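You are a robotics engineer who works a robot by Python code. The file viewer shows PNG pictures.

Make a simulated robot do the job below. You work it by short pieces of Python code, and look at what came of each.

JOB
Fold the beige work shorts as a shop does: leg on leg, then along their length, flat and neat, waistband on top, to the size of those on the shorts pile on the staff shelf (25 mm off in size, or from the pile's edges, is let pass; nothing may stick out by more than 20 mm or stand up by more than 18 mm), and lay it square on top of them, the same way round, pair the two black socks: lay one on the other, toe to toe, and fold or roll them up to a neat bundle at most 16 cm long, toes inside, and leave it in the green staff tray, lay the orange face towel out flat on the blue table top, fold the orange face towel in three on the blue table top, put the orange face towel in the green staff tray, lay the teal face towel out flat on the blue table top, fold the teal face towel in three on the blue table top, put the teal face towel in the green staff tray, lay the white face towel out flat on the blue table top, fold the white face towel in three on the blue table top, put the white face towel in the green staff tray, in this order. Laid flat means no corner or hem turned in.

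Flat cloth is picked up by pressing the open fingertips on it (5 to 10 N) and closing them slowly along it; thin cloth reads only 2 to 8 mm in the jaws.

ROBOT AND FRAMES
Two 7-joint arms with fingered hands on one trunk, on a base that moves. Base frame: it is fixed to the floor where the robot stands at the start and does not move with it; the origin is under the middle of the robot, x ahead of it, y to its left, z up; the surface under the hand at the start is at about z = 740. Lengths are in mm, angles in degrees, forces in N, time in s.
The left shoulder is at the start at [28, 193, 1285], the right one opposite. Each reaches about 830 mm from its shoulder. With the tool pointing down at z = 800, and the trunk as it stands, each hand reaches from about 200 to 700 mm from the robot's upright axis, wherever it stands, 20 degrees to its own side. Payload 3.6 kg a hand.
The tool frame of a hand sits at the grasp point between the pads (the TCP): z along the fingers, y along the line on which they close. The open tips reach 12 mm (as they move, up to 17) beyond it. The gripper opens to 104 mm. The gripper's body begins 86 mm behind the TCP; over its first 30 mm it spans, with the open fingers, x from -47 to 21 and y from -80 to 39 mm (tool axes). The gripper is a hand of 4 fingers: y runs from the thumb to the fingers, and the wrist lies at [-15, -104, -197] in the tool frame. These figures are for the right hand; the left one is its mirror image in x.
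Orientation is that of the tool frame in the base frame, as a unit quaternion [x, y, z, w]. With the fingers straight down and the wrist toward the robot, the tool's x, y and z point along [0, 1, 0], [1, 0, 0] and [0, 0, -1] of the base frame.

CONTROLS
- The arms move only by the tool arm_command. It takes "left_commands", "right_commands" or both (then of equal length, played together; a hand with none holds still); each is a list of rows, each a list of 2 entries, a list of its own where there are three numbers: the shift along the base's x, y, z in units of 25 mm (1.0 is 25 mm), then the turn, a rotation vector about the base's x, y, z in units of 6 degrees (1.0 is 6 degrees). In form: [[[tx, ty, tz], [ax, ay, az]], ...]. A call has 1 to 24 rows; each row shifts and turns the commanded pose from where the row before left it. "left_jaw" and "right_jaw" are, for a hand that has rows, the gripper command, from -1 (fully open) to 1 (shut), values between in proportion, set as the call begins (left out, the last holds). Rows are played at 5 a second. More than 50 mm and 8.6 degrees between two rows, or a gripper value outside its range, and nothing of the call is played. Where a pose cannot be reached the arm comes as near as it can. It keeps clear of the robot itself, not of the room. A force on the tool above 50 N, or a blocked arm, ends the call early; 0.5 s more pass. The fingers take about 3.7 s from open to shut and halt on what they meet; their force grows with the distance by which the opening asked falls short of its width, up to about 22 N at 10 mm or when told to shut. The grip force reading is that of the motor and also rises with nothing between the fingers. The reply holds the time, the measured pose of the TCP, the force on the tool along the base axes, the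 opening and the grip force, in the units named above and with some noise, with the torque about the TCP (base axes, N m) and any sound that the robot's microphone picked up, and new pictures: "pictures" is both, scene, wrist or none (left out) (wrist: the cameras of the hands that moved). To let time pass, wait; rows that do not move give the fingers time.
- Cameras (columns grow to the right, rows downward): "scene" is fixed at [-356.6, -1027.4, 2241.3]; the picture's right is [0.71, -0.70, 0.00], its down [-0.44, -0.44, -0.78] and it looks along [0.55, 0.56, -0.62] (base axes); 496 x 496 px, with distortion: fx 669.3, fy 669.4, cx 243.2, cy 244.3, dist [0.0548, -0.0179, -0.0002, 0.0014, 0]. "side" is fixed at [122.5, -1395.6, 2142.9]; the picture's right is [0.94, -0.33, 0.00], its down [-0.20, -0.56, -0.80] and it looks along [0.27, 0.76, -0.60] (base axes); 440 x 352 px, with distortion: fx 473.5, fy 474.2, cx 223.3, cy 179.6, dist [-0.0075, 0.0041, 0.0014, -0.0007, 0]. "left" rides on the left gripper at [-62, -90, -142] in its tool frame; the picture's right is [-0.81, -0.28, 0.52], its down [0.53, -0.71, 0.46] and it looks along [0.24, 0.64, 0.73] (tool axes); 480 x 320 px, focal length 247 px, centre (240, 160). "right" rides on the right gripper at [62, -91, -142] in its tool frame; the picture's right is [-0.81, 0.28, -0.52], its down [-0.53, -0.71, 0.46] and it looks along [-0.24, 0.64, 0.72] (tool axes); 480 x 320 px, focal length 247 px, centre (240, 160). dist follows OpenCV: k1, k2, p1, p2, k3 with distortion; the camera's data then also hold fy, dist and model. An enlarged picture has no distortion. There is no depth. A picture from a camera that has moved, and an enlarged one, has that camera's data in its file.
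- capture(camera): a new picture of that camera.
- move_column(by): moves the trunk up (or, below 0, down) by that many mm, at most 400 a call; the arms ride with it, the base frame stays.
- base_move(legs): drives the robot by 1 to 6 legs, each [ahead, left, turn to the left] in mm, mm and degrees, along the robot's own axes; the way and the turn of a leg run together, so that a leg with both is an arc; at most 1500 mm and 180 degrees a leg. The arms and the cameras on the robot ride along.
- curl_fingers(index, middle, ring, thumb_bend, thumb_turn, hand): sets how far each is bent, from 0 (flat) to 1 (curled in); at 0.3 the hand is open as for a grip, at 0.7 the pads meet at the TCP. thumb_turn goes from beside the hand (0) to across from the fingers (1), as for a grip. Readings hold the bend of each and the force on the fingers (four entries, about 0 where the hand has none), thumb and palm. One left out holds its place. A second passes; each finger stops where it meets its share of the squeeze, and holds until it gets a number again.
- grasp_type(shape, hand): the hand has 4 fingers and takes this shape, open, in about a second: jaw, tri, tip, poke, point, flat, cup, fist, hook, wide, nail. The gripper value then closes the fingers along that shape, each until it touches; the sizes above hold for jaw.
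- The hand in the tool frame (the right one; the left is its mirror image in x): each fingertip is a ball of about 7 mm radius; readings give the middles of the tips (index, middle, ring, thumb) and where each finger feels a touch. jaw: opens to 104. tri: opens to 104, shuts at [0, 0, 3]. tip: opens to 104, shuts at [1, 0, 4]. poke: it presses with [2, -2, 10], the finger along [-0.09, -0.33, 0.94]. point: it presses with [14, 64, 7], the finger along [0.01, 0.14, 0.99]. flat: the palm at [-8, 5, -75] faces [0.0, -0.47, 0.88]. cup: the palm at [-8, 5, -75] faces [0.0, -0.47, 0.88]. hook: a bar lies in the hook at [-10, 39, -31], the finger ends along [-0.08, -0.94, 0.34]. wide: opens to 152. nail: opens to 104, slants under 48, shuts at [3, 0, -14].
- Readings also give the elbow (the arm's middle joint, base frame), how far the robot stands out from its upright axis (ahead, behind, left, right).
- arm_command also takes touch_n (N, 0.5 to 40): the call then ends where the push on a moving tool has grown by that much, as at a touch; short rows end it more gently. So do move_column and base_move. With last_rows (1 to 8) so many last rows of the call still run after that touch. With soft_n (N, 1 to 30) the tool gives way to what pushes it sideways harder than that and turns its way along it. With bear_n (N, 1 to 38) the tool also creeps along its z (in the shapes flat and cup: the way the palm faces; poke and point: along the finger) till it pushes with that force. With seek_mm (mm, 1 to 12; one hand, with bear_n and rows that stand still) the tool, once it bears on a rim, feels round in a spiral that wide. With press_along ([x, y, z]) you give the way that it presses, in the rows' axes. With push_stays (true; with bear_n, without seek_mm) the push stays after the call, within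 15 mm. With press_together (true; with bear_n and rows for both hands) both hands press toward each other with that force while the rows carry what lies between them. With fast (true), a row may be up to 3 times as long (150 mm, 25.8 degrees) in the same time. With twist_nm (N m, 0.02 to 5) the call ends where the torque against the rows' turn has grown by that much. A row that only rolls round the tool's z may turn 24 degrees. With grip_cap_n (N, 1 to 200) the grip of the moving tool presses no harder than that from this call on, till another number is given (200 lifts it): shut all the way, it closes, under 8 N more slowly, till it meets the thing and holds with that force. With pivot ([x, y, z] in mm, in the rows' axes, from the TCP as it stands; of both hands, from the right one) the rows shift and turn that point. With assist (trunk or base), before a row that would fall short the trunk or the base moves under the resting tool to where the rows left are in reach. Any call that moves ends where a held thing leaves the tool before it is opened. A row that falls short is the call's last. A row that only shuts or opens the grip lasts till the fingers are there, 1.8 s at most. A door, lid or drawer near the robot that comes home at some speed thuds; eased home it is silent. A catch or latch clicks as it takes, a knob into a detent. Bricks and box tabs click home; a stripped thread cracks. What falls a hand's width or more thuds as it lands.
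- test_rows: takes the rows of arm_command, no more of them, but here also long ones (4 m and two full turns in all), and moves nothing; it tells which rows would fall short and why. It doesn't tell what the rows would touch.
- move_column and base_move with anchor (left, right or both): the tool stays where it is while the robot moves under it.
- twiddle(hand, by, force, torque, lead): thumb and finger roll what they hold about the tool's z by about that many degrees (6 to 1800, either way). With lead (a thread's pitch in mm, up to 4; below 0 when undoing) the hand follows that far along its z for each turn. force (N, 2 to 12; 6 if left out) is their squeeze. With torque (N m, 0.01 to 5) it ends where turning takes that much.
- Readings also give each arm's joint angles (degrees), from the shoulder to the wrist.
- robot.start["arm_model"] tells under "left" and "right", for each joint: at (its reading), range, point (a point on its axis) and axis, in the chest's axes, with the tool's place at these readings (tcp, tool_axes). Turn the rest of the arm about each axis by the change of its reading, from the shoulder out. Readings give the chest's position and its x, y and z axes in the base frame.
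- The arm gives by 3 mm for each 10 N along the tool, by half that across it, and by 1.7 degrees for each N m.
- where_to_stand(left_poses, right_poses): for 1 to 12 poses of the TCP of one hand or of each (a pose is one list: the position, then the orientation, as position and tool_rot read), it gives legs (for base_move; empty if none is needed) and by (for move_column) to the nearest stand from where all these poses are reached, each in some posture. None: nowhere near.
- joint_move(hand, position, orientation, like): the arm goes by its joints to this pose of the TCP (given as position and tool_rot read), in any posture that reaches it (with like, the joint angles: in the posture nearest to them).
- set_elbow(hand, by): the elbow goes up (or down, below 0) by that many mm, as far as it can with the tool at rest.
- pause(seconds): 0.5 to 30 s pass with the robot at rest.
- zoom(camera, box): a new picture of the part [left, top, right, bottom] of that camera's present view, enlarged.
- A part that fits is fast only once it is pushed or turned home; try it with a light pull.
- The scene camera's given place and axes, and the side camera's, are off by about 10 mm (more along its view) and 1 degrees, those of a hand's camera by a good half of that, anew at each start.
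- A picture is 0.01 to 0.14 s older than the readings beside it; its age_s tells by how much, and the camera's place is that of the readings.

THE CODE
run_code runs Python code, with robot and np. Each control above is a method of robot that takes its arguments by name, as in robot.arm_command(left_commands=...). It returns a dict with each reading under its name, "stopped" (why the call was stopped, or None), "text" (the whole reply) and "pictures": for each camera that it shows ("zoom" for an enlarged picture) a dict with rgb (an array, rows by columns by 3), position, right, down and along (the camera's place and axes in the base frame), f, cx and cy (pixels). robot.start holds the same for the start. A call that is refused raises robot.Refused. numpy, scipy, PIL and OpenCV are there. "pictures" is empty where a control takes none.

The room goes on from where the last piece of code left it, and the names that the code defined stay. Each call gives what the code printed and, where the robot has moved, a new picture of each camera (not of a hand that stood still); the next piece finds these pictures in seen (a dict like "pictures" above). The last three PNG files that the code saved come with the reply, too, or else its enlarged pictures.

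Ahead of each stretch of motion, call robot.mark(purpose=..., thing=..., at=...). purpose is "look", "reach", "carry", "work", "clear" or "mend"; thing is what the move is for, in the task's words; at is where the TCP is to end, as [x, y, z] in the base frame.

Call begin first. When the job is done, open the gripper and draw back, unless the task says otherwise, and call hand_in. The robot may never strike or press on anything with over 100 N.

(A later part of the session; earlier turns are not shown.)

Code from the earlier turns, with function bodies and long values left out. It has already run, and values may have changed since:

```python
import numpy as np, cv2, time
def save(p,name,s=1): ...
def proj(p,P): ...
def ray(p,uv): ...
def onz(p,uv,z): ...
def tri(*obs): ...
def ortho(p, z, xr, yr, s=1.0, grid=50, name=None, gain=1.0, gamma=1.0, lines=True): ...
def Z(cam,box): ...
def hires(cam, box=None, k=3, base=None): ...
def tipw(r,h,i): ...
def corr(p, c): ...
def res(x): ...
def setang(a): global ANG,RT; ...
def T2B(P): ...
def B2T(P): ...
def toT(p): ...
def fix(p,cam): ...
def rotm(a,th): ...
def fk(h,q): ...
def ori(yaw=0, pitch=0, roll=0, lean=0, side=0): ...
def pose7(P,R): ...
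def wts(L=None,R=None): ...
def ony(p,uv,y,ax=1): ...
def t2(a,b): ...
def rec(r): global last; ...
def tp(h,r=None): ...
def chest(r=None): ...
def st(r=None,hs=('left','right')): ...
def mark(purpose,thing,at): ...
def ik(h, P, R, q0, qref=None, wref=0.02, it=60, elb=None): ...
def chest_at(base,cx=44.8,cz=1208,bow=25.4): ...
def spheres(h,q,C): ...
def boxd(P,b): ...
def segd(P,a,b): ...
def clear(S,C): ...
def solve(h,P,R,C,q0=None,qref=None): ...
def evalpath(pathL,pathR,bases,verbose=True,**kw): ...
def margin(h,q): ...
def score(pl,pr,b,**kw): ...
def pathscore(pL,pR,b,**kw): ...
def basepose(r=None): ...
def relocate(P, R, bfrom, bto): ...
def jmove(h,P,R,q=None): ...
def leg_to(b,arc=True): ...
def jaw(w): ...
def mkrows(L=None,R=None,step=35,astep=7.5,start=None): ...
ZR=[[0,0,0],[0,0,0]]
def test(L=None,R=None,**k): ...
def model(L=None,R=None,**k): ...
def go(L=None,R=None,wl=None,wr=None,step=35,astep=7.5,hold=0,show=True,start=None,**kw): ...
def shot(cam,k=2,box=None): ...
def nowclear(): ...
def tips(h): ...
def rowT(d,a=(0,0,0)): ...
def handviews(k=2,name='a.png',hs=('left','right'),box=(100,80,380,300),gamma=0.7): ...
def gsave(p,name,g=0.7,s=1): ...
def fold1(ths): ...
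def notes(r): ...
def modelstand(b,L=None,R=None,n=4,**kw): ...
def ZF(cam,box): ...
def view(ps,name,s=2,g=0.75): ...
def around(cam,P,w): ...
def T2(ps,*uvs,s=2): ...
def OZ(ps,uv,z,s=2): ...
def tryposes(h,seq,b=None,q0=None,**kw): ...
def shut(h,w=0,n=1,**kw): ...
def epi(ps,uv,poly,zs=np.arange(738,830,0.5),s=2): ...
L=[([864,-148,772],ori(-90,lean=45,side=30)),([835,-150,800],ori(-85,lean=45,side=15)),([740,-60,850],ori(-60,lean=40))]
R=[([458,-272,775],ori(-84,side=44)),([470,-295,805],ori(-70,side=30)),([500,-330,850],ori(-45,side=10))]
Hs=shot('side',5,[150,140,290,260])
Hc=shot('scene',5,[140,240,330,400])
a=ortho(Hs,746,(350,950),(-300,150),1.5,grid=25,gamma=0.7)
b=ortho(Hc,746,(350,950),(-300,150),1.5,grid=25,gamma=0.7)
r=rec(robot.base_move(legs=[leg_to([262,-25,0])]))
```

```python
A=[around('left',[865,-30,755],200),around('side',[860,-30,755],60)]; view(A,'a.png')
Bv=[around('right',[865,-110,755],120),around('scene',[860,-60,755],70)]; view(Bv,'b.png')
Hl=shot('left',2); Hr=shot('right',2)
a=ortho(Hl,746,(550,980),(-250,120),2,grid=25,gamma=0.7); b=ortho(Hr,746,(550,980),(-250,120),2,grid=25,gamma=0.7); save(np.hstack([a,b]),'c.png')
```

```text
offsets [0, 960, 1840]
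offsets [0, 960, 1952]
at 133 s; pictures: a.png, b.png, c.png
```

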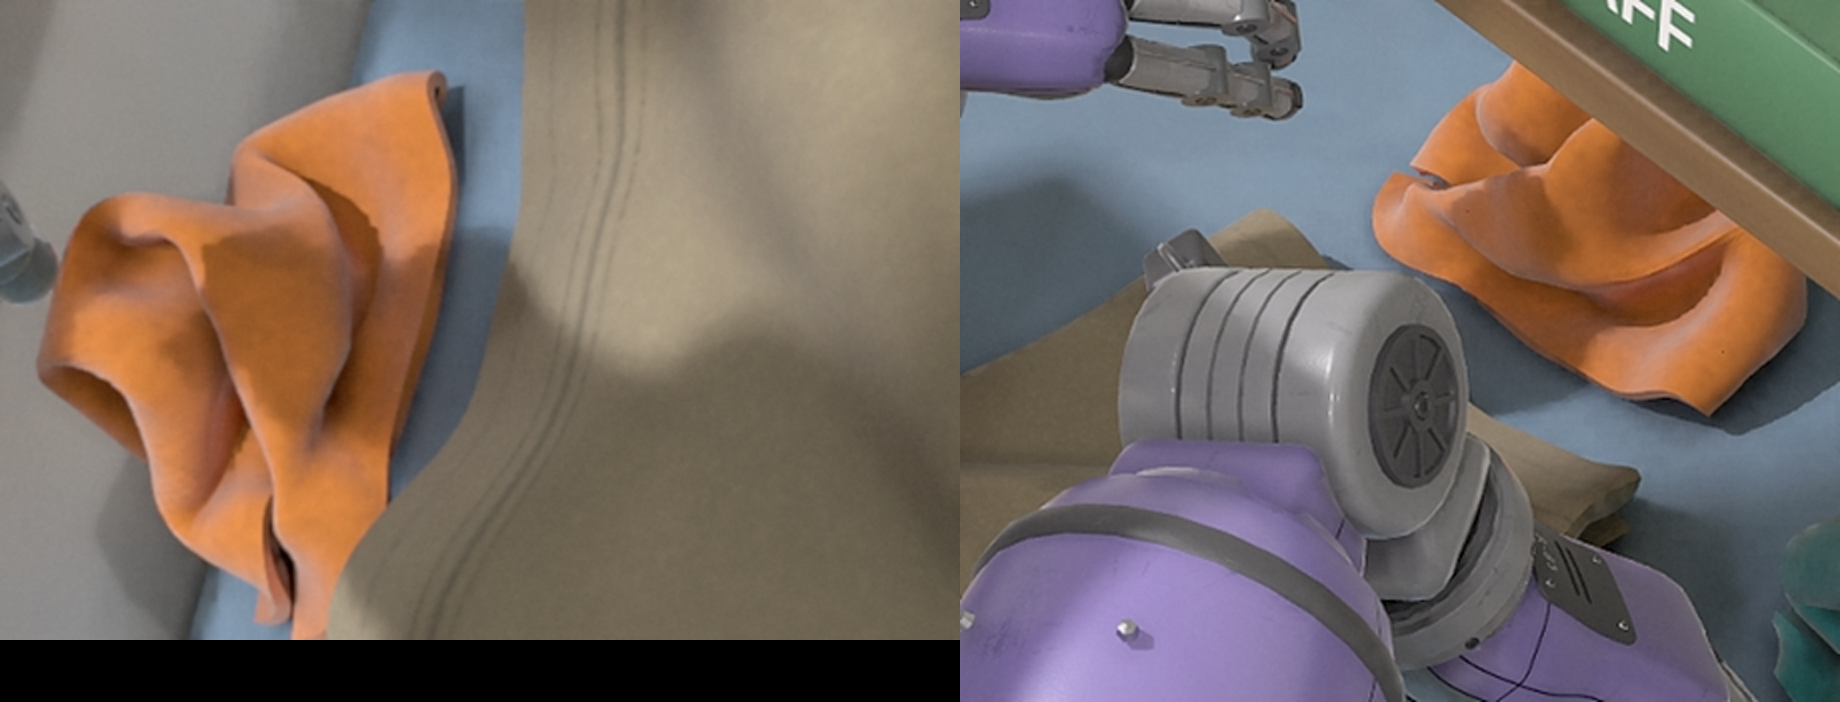

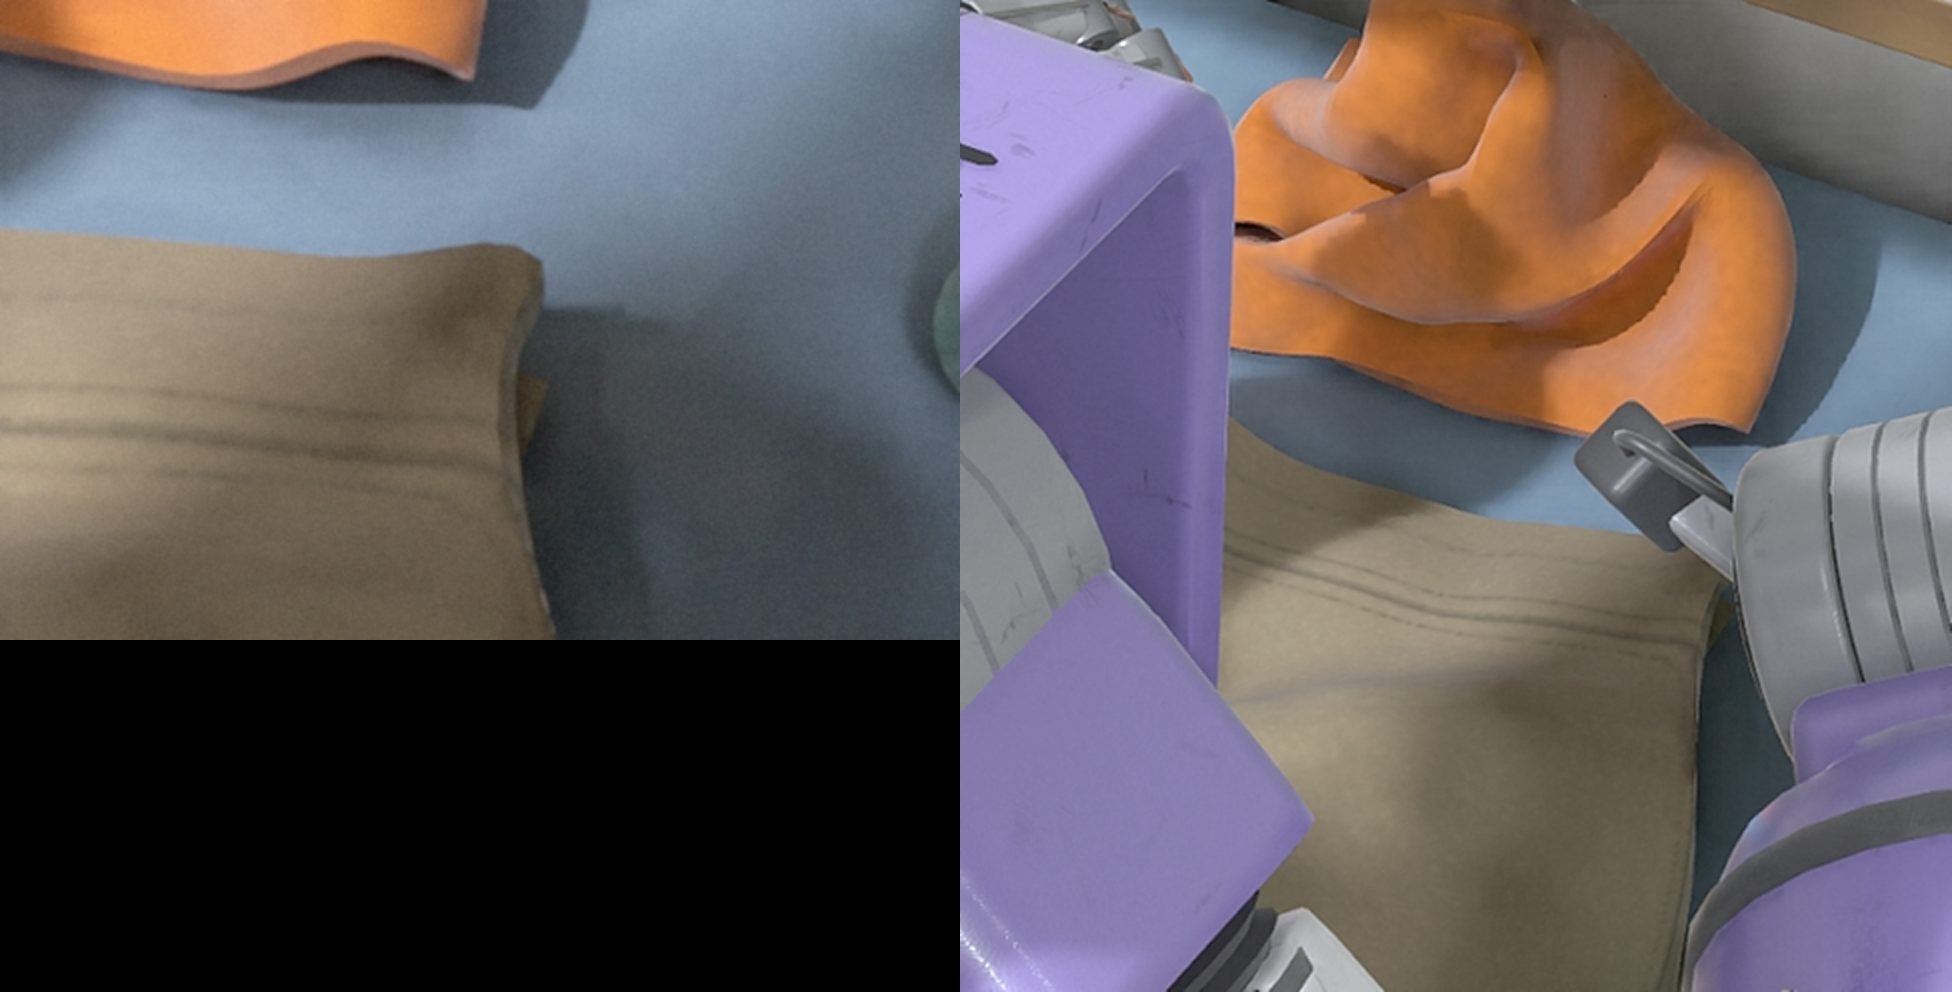

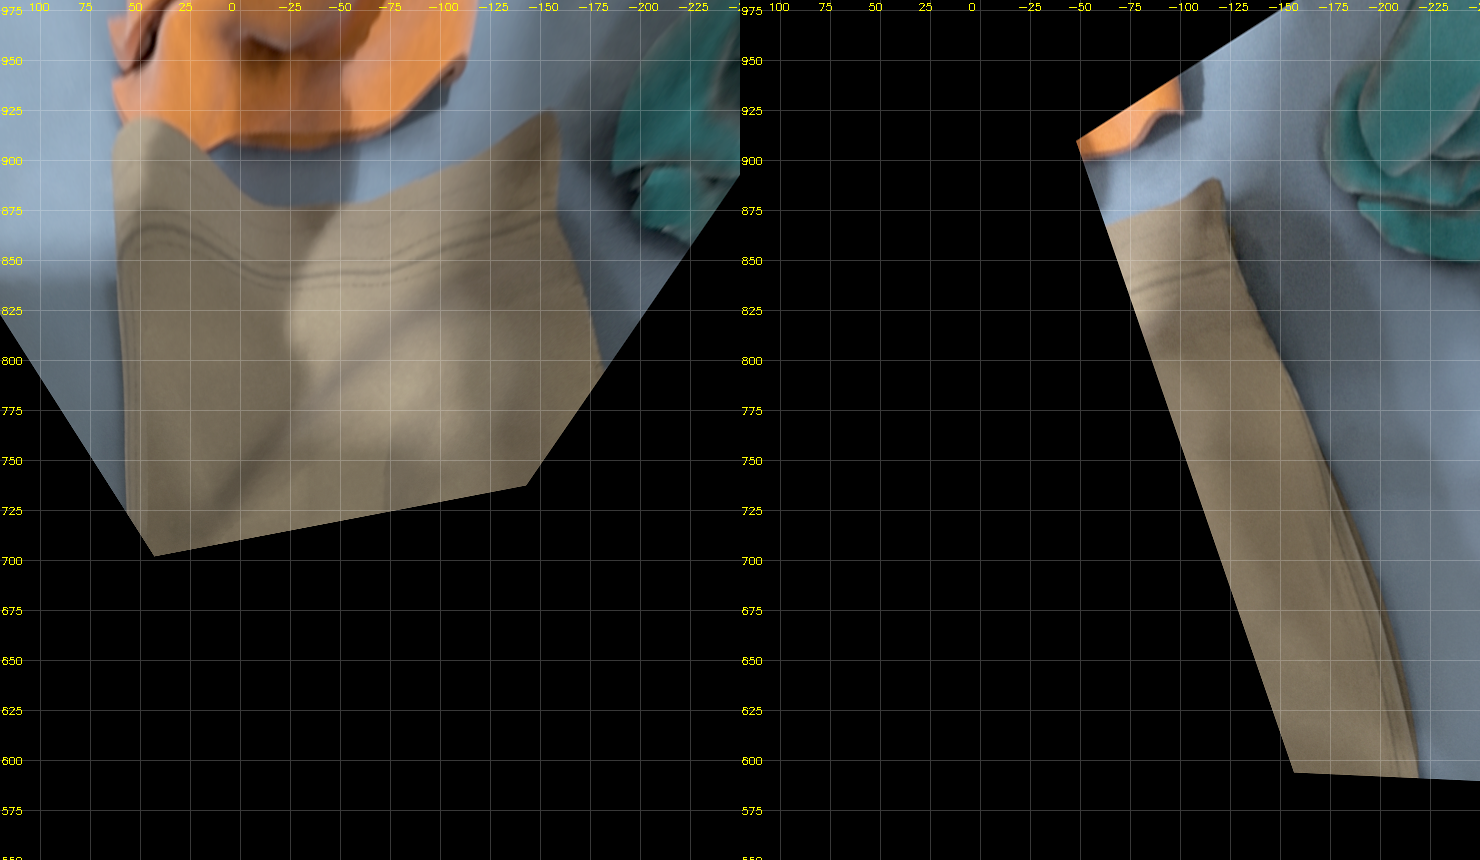

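```python
OL=ori(-12,side=-5); OR=ori(12,side=5)
L=[([810,40,835],ori(-25,pitch=22,side=-3)),([848,32,805],ori(-12,pitch=6,side=-5)),([848,32,790],OL)]
R=[([770,-170,830],ori(0,pitch=15,side=7)),([855,-112,805],ori(12,pitch=6,side=5)),([856,-111,790],OR)]
test(L,R,step=25);model(L,R,step=25)
modelstand(basepose(),L+[([848,32,754],OL)],R+[([856,-111,754],OR)],n=1,cx=44.8)
```

```text
test 12 every row is in reach
left fingertips at the last pose, as now bent (base frame): [[861.0, 277.0, 789.0], [860.0, 294.0, 786.0], [859.0, 311.0, 789.0], [743.0, 273.0, 787.0]]
right fingertips at the last pose, as now bent (base frame): [[899.0, 177.0, 788.0], [909.0, 162.0, 785.0], [917.0, 149.0, 788.0], [799.0, 115.0, 786.0]]
model left env (28, 'shelf', 5, 10) body 121 err 0 jm 30 q [53.0, 7.0, -25.0, 83.0, 13.0, -67.0, 14.0]
model right env (26, 'shelf', 5, 9) body 150 err 0 jm 16 q [59.0, 20.0, -38.0, 83.0, 25.0, -62.0, 24.0]
l e=0 q=[33, 16, -36, 115, -16, -54, -2] (('shelf', 6, 85), 117) | r e=0 q=[19, 47, -3, 129, 30, -85, 53] (('shelf', 6, 72), 161) | arms 226
l e=0 q=[38, 18, -25, 105, 20, -48, 6] (('shelf', 5, 50), 138) | r e=0 q=[32, 30, -25, 117, 5, -62, 42] (('shelf', 5, 64), 146) | arms 119
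l e=0 q=[49, 8, -25, 89, 10, -64, 16] (('shelf', 5, 28), 153) | r e=0 q=[54, 21, -33, 89, 20, -60, 24] (('shelf', 5, 28), 180) | arms 38
l e=0 q=[53, 7, -25, 83, 13, -67, 15] (('shelf', 5, 31), 160) | r e=0 q=[57, 19, -34, 83, 24, -63, 21] (('shelf', 5, 31), 176) | arms 33
l e=0 q=[52, 6, -26, 77, 12, -61, 14] (('table', 9, 17), 156) | r e=0 q=[56, 18, -35, 77, 23, -57, 20] (('table', 9, 17), 175) | arms 33
at 135 s; pictures: scene, side
```

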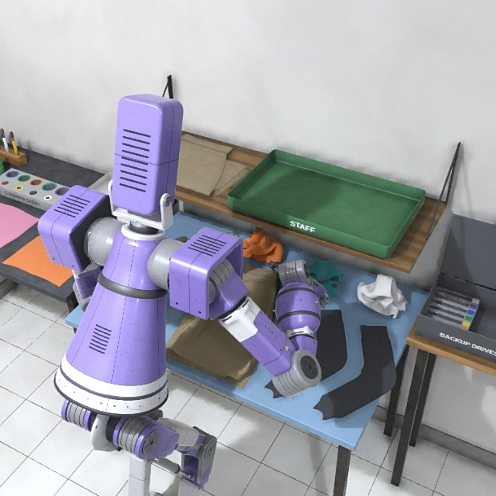

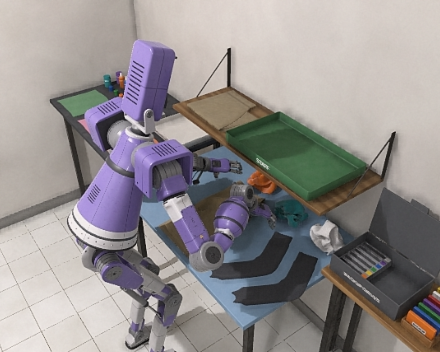

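```python
go(L,R,wl=44,wr=44,step=22); nowclear(); print(tips('left'),tips('right'))
A=[around('left',[855,20,765],170),around('right',[865,-110,765],170)]; view(A,'a.png')
```

```text
t 140.6 stopped None | base [258.5 -19.5] 0.3 chest [ 302.8  -23.3 1209.2] bow 25.3 [-432.0, 104.0]
  left [847.8  31.4 790.1] y [0.98, -0.21, 0.02] z [-0.0, -0.09, -1.0] F [-0.3 -0.   0.1] w 43.3 gf 0.1 ff [0.0, 0.1, 0.0, 0.0, 0.0, 0.0] 
     el [494.3 218.  945. ] q [54.9, 11.6, -31.8, 83.2, 17.2, -65.3, 20.5]
  right [ 856.9 -111.9  789.8] y [0.98, 0.2, 0.02] z [-0.0, 0.09, -1.0] F [-0.2  0.4  0.5] w 44.6 gf 0.2 ff [0.1, 0.0, 0.0, 0.0, 0.0, 0.0] 
     el [ 504.9 -304.9  963. ] q [58.5, 19.9, -37.6, 82.3, 24.9, -61.7, 23.6]
  clear left (('shelf', 5, 31), 169)
  clear right (('shelf', 5, 31), 175)
[[874.4  19.2 787.3]
 [878.9  36.  785.9]
 [882.8  52.3 787.7]
 [817.5  37.  785.9]] [[ 884.2 -100.5  786.9]
 [ 887.7 -116.7  785.3]
 [ 891.2 -132.8  787.7]
 [ 826.8 -117.4  786.1]]
offsets [0, 960, 1920]
at 141 s; pictures: scene, right, left, side, a.png
```

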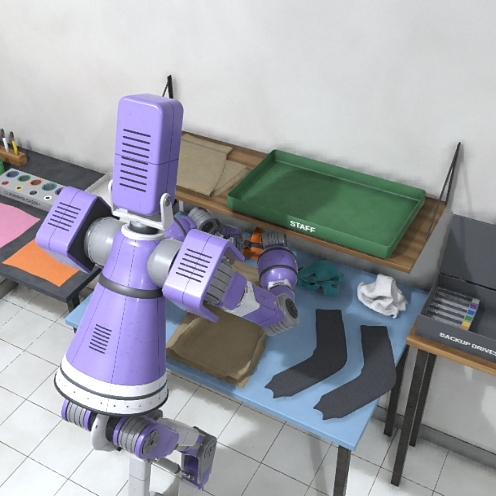

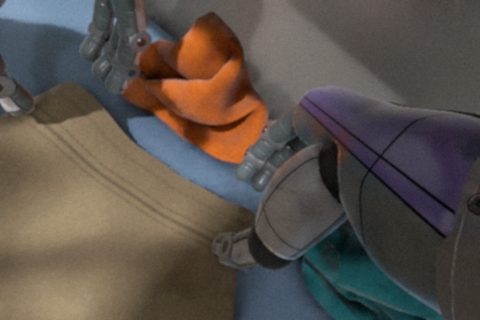

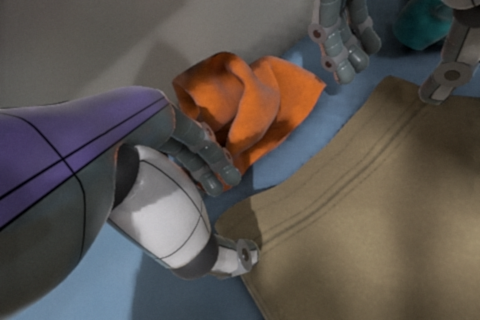

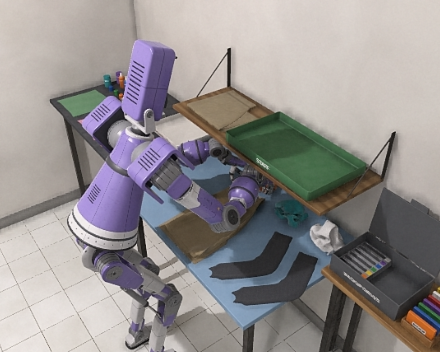

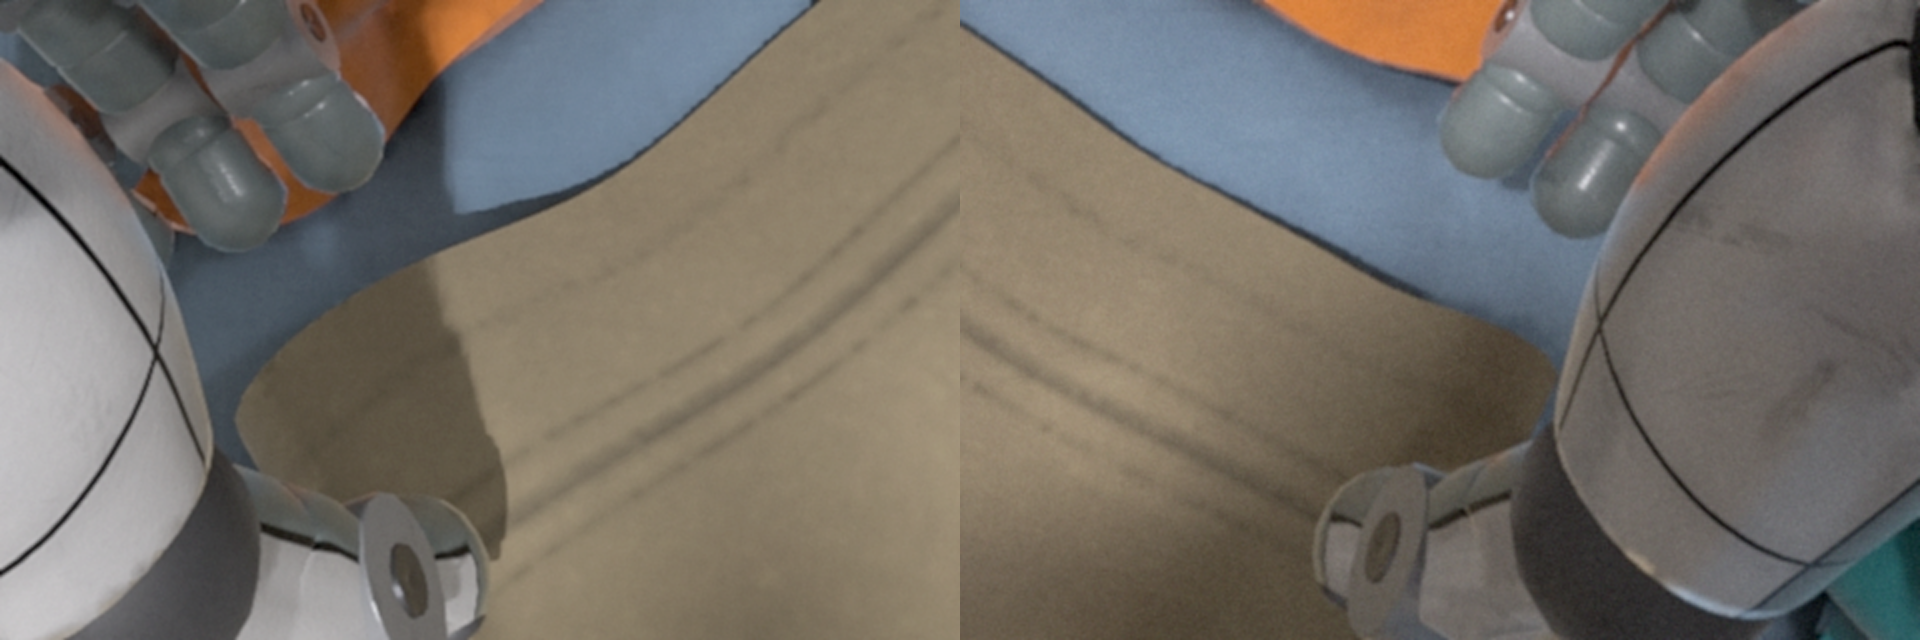

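```python
go([([848,32,757],OL)],[([856,-111,757],OR)],step=10,show=False)
r=rec(robot.arm_command(left_commands=[ZR]*4,right_commands=[ZR]*4,bear_n=7,press_along=[0,0,-1])); st(); print(tips('left'),tips('right'))
A=[around('left',[855,20,755],170),around('right',[865,-110,755],170)]; view(A,'a.png')
```

```text
t 143.2 stopped None | base [258.4 -19.5] 0.3 chest [ 301.7  -23.2 1208.4] bow 25.3 [-432.0, 104.0]
  left [848.6  32.7 756.4] y [0.98, -0.21, 0.02] z [0.0, -0.08, -1.0] F [-0.6  0.4  8.4] w 42.4 gf 0.0 ff [0.0, 0.0, 0.0, 0.0, 0.0, 0.0] 
     el [495.8 222.8 945. ] q [55.5, 12.8, -36.2, 77.5, 17.5, -58.8, 22.6]
  right [ 855.4 -110.8  754.9] y [0.98, 0.21, 0.02] z [-0.0, 0.09, -1.0] F [-1.  -0.4  6.7] w 45.0 gf 0.1 ff [0.0, 0.0, 0.1, 0.1, 0.0, 0.0] 
     el [ 500.  -297.2  956. ] q [57.2, 18.5, -38.4, 77.0, 23.8, -56.1, 22.4]
[[875.3  20.5 753.5]
 [879.8  37.3 752.4]
 [883.7  53.6 754.4]
 [818.4  38.5 752.1]] [[ 882.6  -99.3  752.1]
 [ 886.2 -115.5  750.5]
 [ 889.7 -131.6  753. ]
 [ 825.2 -116.5  751.1]]
offsets [0, 960, 1920]
at 143 s; pictures: scene, right, left, side, a.png
```

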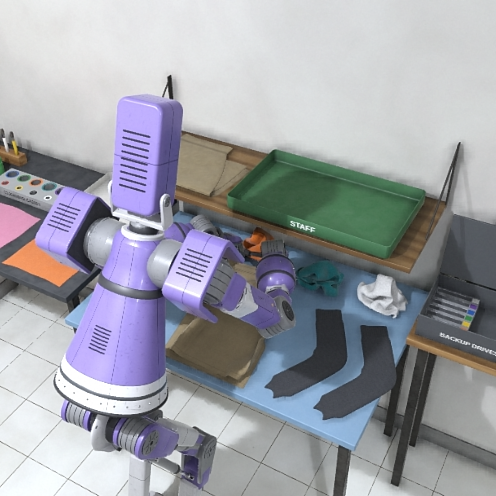

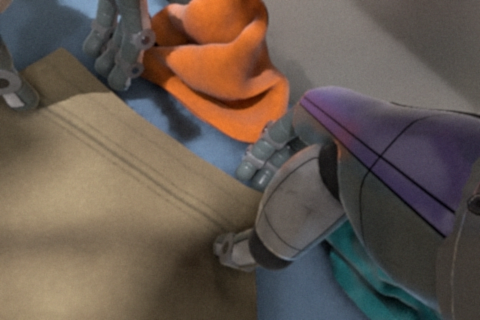

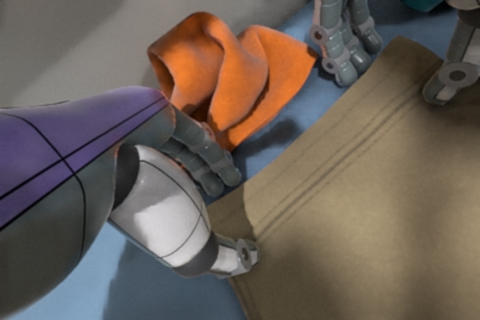

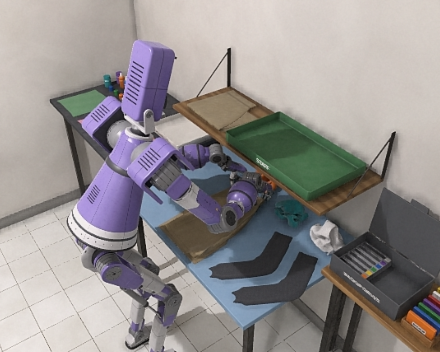

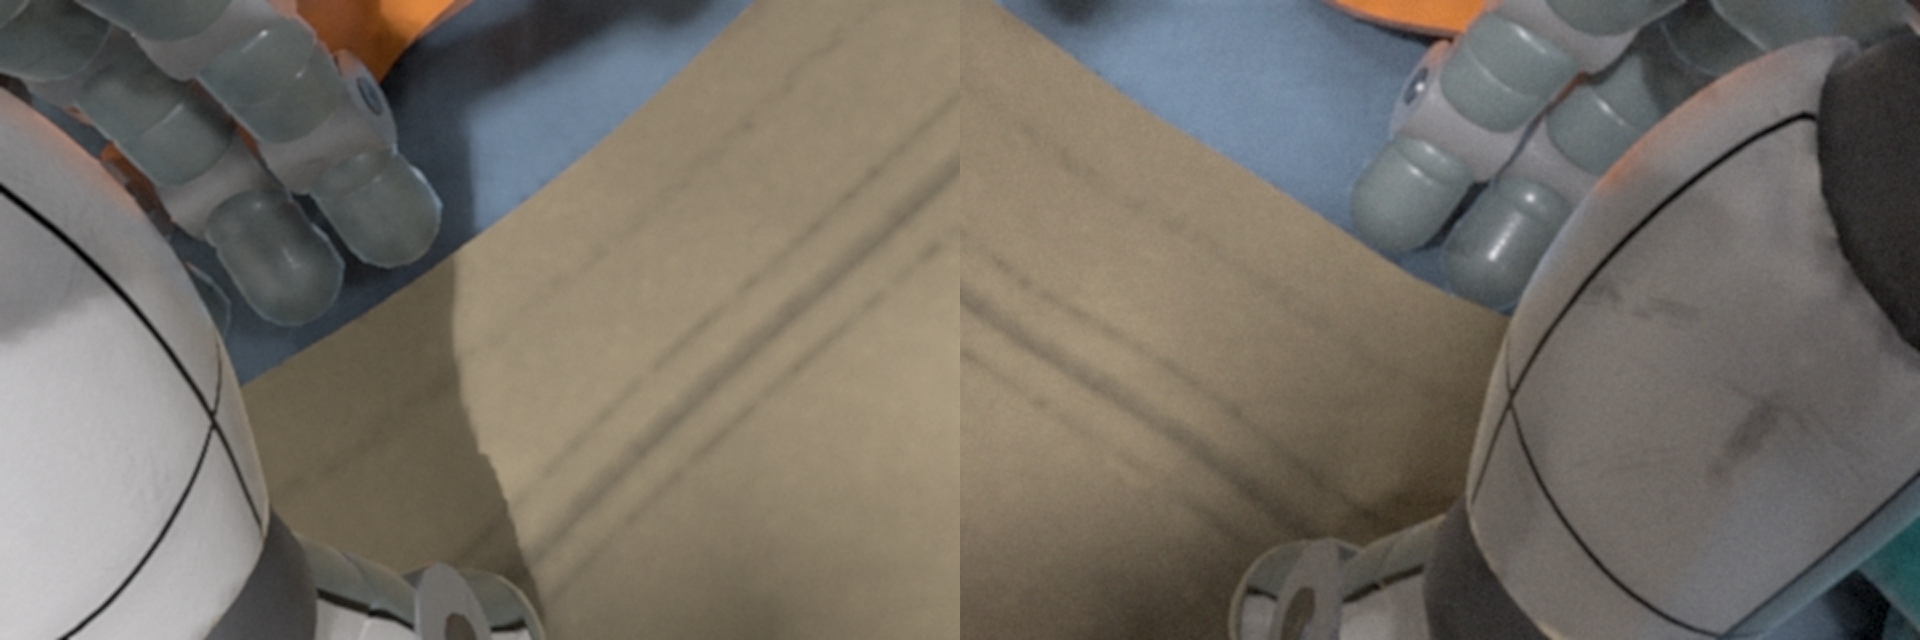

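```python
def bulldoze_rows(h,w,n_pre=2,pre=5.5,thick=4.5,amax=17,still='thumb'):
    p,R=tp(h); M=R.as_matrix(); x=M[:,0]; y=M[:,1].copy(); y[2]=0; y/=np.linalg.norm(y)
    rows=[rowT([0,0,0],x*pre)]+[ZR]*(n_pre-1)
    n=int(np.ceil(w/5.6)); a=pre; rows2=[]
    for i in range(n):
        d=14+w*(1-(i+1)/n); an=min(max(np.degrees(np.arcsin(min(thick/d,1))),pre),amax)
        rows2.append(rowT(-y*w/2/n,x*(an-a))); a=an
    return rows,rows2+[ZR]*3
a1,a2=bulldoze_rows('left',43,pre=6.5,thick=5); b1,b2=bulldoze_rows('right',43,pre=5,thick=4.5)
mark('work','beige work shorts',[828,36,754])
r=rec(robot.arm_command(left_commands=a1+[ZR],right_commands=b1+[ZR],bear_n=7,press_along=[0,0,-1])); print(tips('left'),tips('right'))
r=rec(robot.arm_command(left_commands=a2,right_commands=b2,left_jaw=1,right_jaw=1,grip_cap_n=200,bear_n=7,press_along=[0,0,-1])); st(); print(tips('left'),tips('right')); nowclear()
A=[around('left',[840,-20,755],300),around('right',[840,-60,755],300)]; view(A,'a.png')
```

```text
[[875.1  20.2 749.1]
 [879.7  36.9 747.9]
 [883.9  53.1 749.9]
 [818.6  38.5 754.2]] [[ 883.   -99.   748.5]
 [ 884.9 -114.8  746.8]
 [ 890.5 -131.3  749.4]
 [ 826.  -116.8  752.4]]
t 147.1 stopped None | base [258.4 -19.5] 0.3 chest [ 301.9  -23.2 1208.4] bow 25.3 [-432.0, 104.0]
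  left [828.1  35.4 753.4] y [0.94, -0.22, -0.27] z [-0.28, -0.02, -0.96] F [-0.1 -3.   6.4] w 0.0 gf 22.7 ff [0.0, 0.0, 0.0, 0.1, 0.1, 0.0] 
     el [528.8 204.3 969. ] q [63.2, 9.5, -36.5, 67.8, 26.4, -73.4, 17.8]
  right [ 836.2 -113.2  753.6] y [0.94, 0.22, -0.26] z [-0.27, 0.03, -0.96] F [0.5 1.5 7.6] w 0.0 gf 22.0 ff [1.0, 0.0, 0.0, 0.0, 0.0, 0.0] 
     el [ 534.  -278.3  978. ] q [64.9, 15.1, -39.6, 67.7, 32.4, -70.8, 17.4]
[[831.2  28.  748.4]
 [831.7  44.  747.7]
 [834.5  64.  750.2]
 [817.2  37.2 753.9]] [[ 839.6 -106.1  748.4]
 [ 841.2 -122.2  748.6]
 [ 842.1 -138.8  751.5]
 [ 824.5 -116.3  752.6]]
  clear left (('shelf', 4, 25), 157)
  clear right (('shelf', 4, 20), 163)
offsets [0, 960, 1920]
at 147 s; pictures: scene, right, left, side, a.png
```

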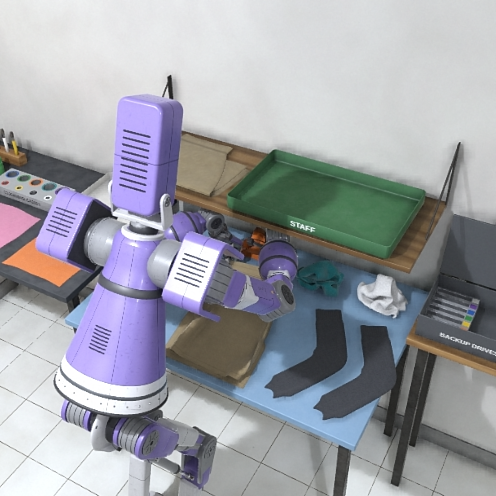

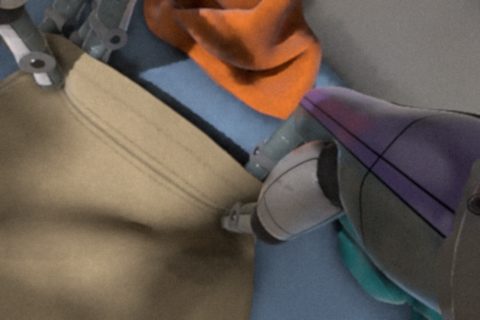

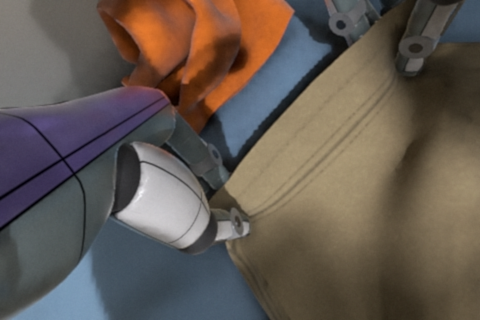

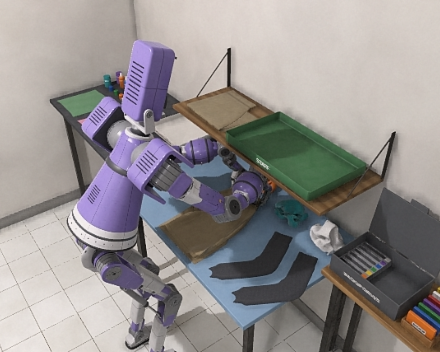

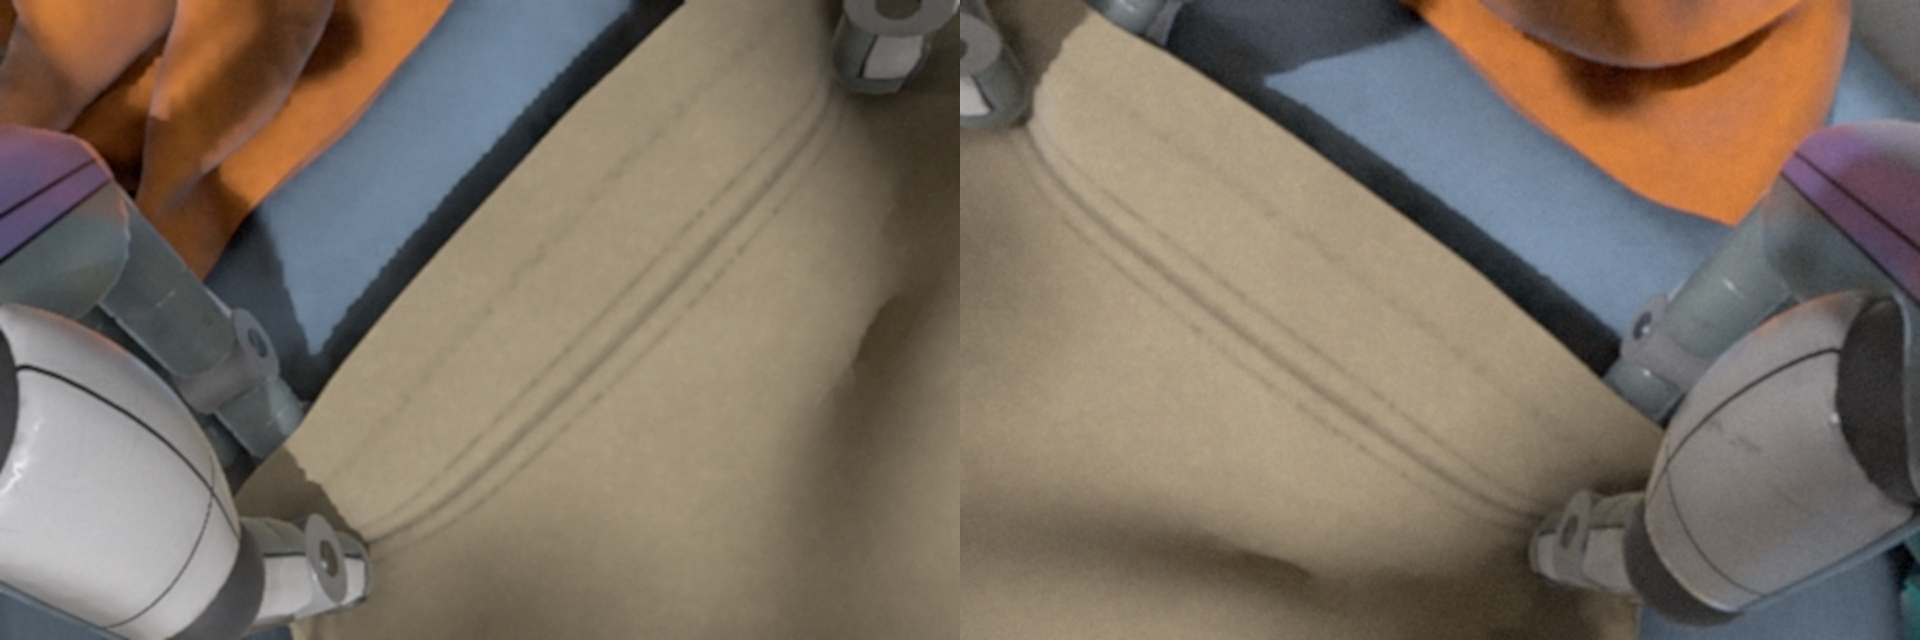

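```python
mark('carry','beige work shorts',[640,35,1250])
L=[([824,35,770],ori(-12,pitch=-6,side=-5)),([815,35,810],ori(-12,pitch=12,side=-5))]
R=[([832,-113,770],ori(12,pitch=-6,side=5)),([823,-113,810],ori(12,pitch=12,side=5))]
model(L,R,step=12)
go(L,R,step=12); nowclear()
A=[around('side',[810,-90,780],60),around('scene',[810,-90,780],70)]; view(A,'a.png')
Bv=[shot('left',2),shot('right',2)]; view(Bv,'b.png',1)
```

```text
model left env (24, 'table', 9, 0) body 156 err 0 jm 36 q [45.0, 19.0, -34.0, 100.0, 8.0, -59.0, 30.0]
model right env (24, 'table', 9, 0) body 169 err 0 jm 42 q [46.0, 25.0, -35.0, 100.0, 14.0, -56.0, 31.0]
t 148.8 stopped None | base [258.4 -19.5] 0.3 chest [ 303.   -23.2 1208.3] bow 25.4 [-432.0, 104.0]
  left [814.   36.8 806.6] y [0.96, -0.19, 0.22] z [0.2, -0.13, -0.97] F [ 0.1 -1.4  0.2] w 0.0 gf 21.9 ff [0.0, 0.1, 0.0, 0.0, 0.0, 0.1] 
     el [440.6 254.3 923. ] q [44.3, 18.7, -33.8, 100.5, 8.3, -58.4, 29.5]
  right [ 821.7 -115.1  805.3] y [0.96, 0.19, 0.22] z [0.2, 0.12, -0.97] F [0.3 1.6 0.2] w 0.0 gf 21.9 ff [0.0, 0.1, 0.1, 0.0, 0.0, 0.0] 
     el [ 446.4 -332.   937. ] q [46.0, 25.0, -34.6, 99.9, 13.6, -55.7, 30.7]
  clear left (('shelf', 5, 45), 155)
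  clear right (('shelf', 5, 43), 168)
offsets [0, 880, 1872]
offsets [0, 960, 1920]
at 149 s; pictures: scene, right, left, side, a.png, b.png
```

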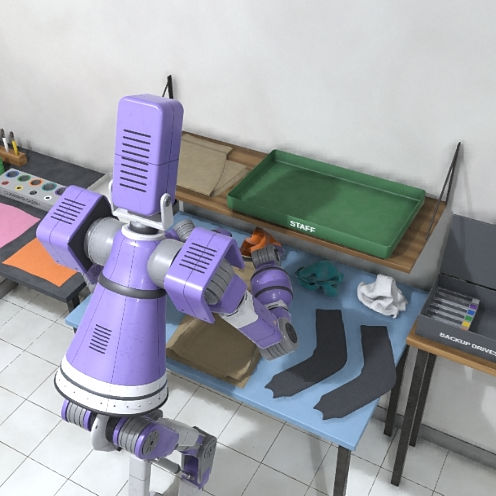

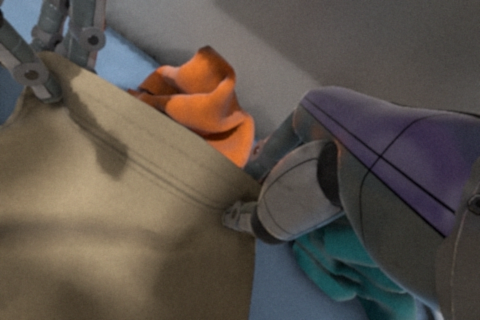

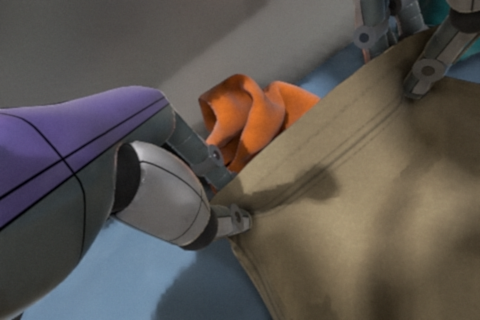

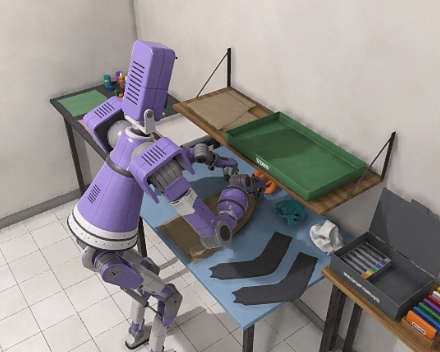

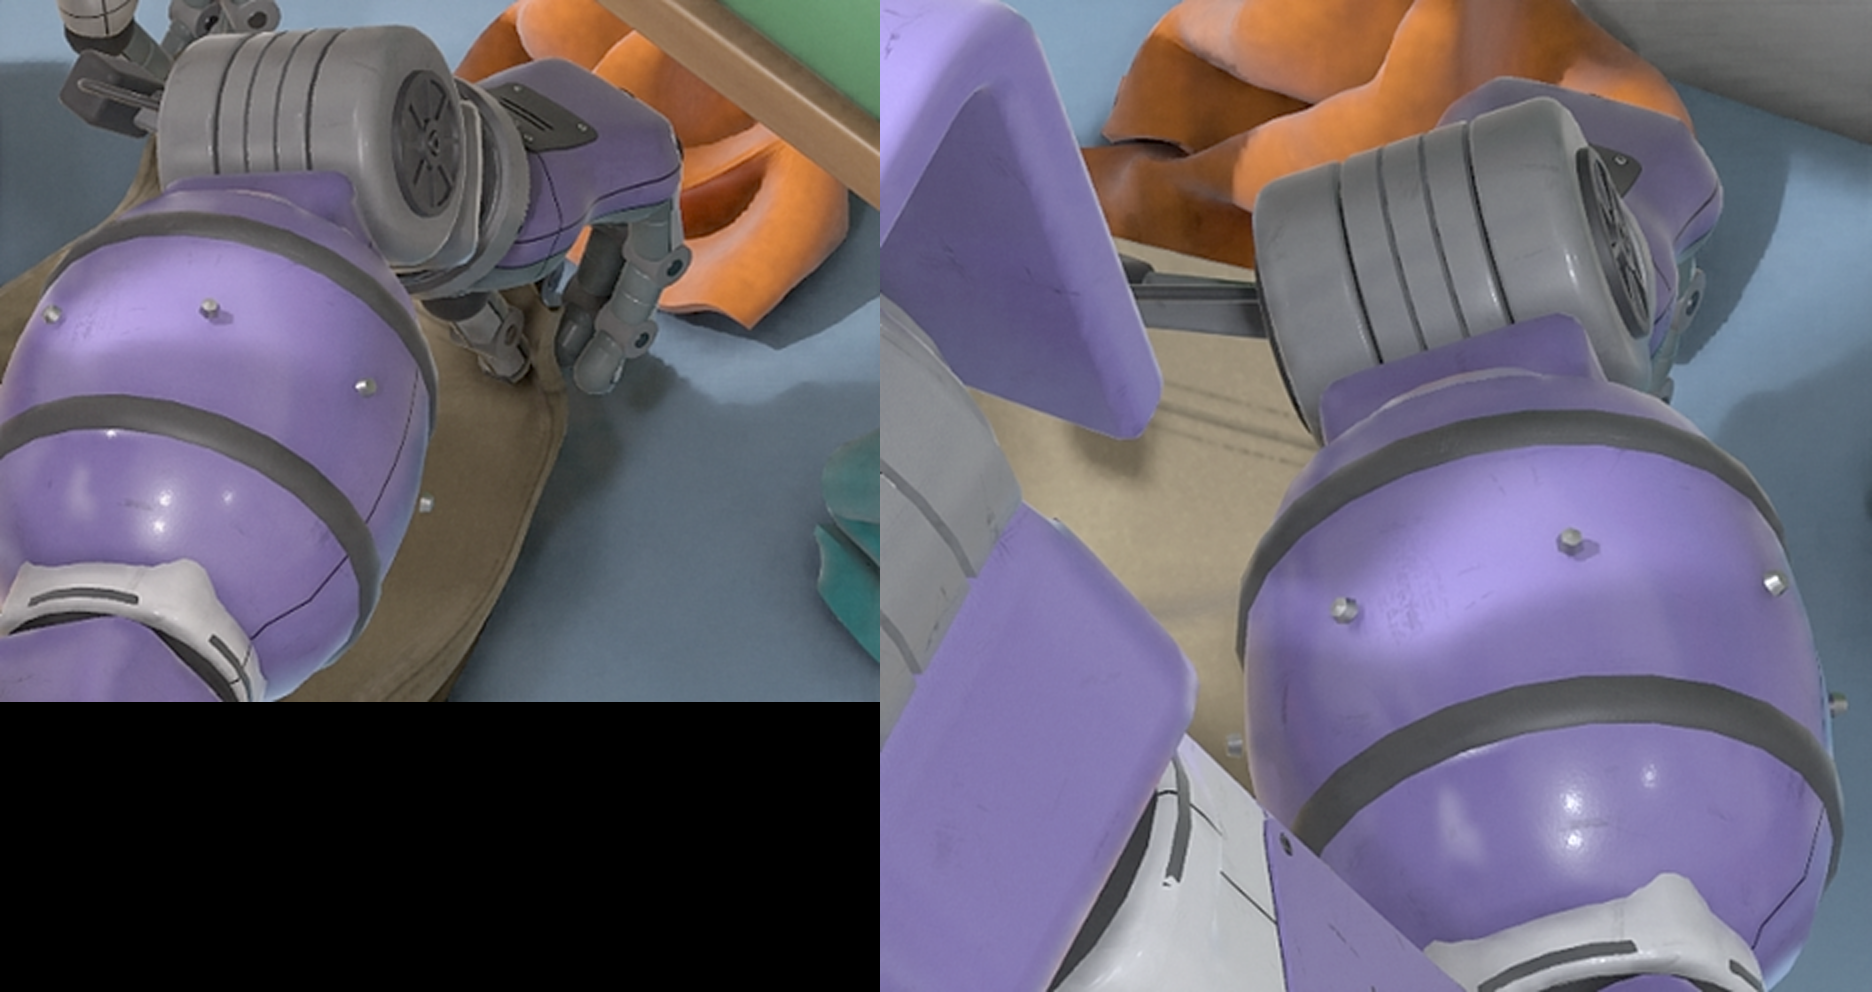

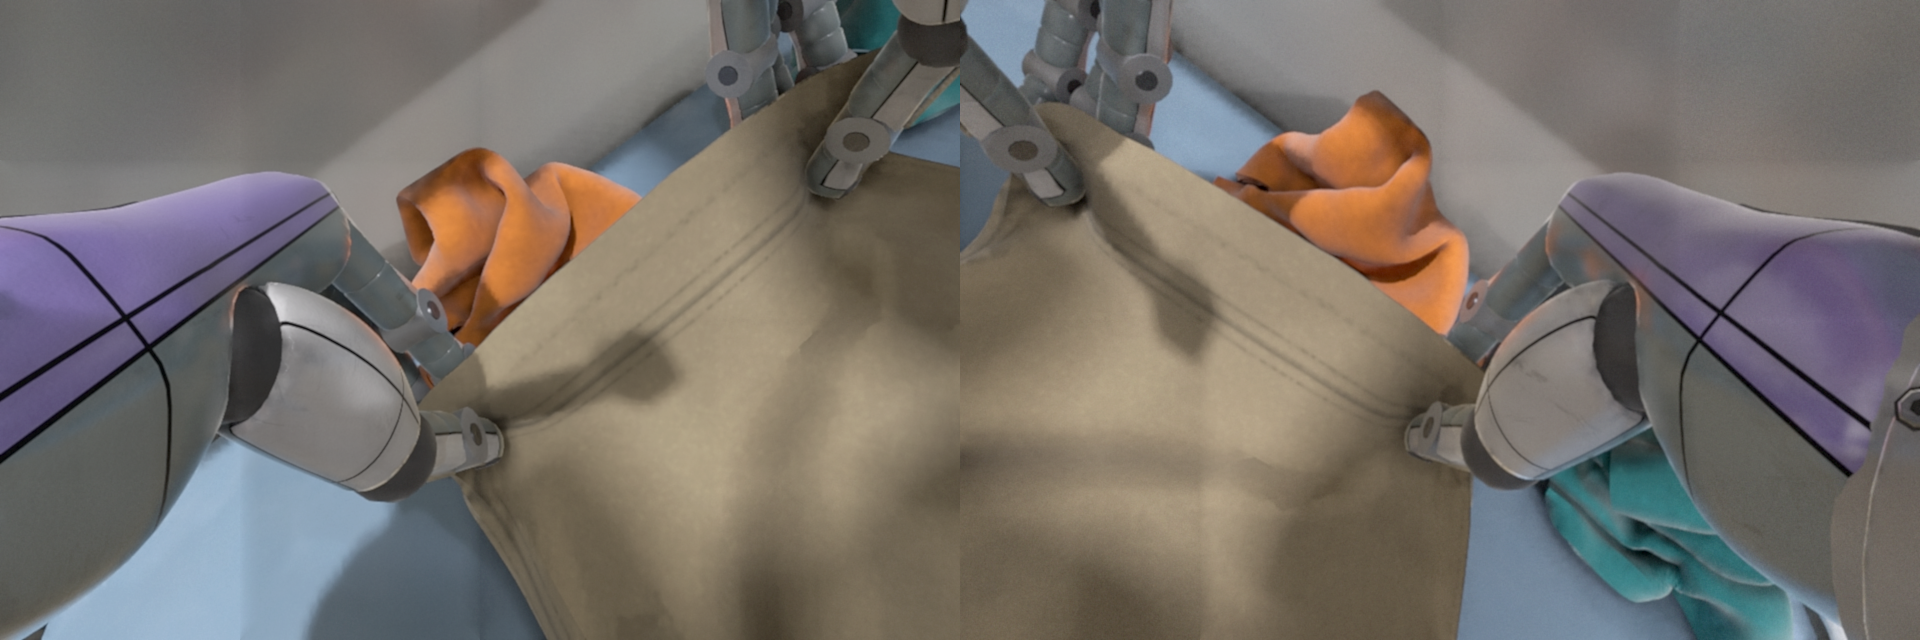

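```python
def pair(u,z,pitch,vl=36,dv=151,yaw=12,du=8,side=5):
    return ([u,vl,z],ori(-yaw,pitch=pitch,side=-side)),([u+du,vl-dv,z],ori(yaw,pitch=pitch,side=side))
W=[pair(775,850,24),pair(715,905,28),pair(665,975,22),pair(645,1060,15)]
L=[w[0] for w in W];R=[w[1] for w in W]
test(L,R,step=28);model(L,R,step=28)
```

```text
test 12 left hand would fall short: row 8, 9, 10, 11, 12 (row 8: joint 4 at its end (1 is at the shoulder); short by 19.0 mm and 1.0 degrees; the last pose is in reach with the trunk moved by 100.0 mm; with assist the robot looks for a place from which the rows are in reach)
right hand would fall short: row 8, 9, 10, 11, 12 (row 8: joint 4 at its end (1 is at the shoulder); short by 21.0 mm and 1.0 degrees; the last pose is in reach with the trunk moved by 100.0 mm; with assist the robot looks for a place from which the rows are in reach)
left fingertips at the last pose, as now bent (base frame): [[614.0, 216.0, 1057.0], [609.0, 236.0, 1055.0], [604.0, 251.0, 1057.0], [600.0, 220.0, 1055.0]]
right fingertips at the last pose, as now bent (base frame): [[662.0, 91.0, 1058.0], [669.0, 74.0, 1056.0], [671.0, 57.0, 1058.0], [650.0, 78.0, 1054.0]]
model left env (-32, 'shelf', 9, 11) body 79 err 72 jm 1 q [63.0, 21.0, -34.0, 143.0, 22.0, -114.0, 49.0]
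model right env (-26, 'shelf', 9, 11) body 100 err 79 jm 1 q [61.0, 29.0, -26.0, 143.0, 30.0, -114.0, 48.0]
at 149 s; pictures: scene, side
```

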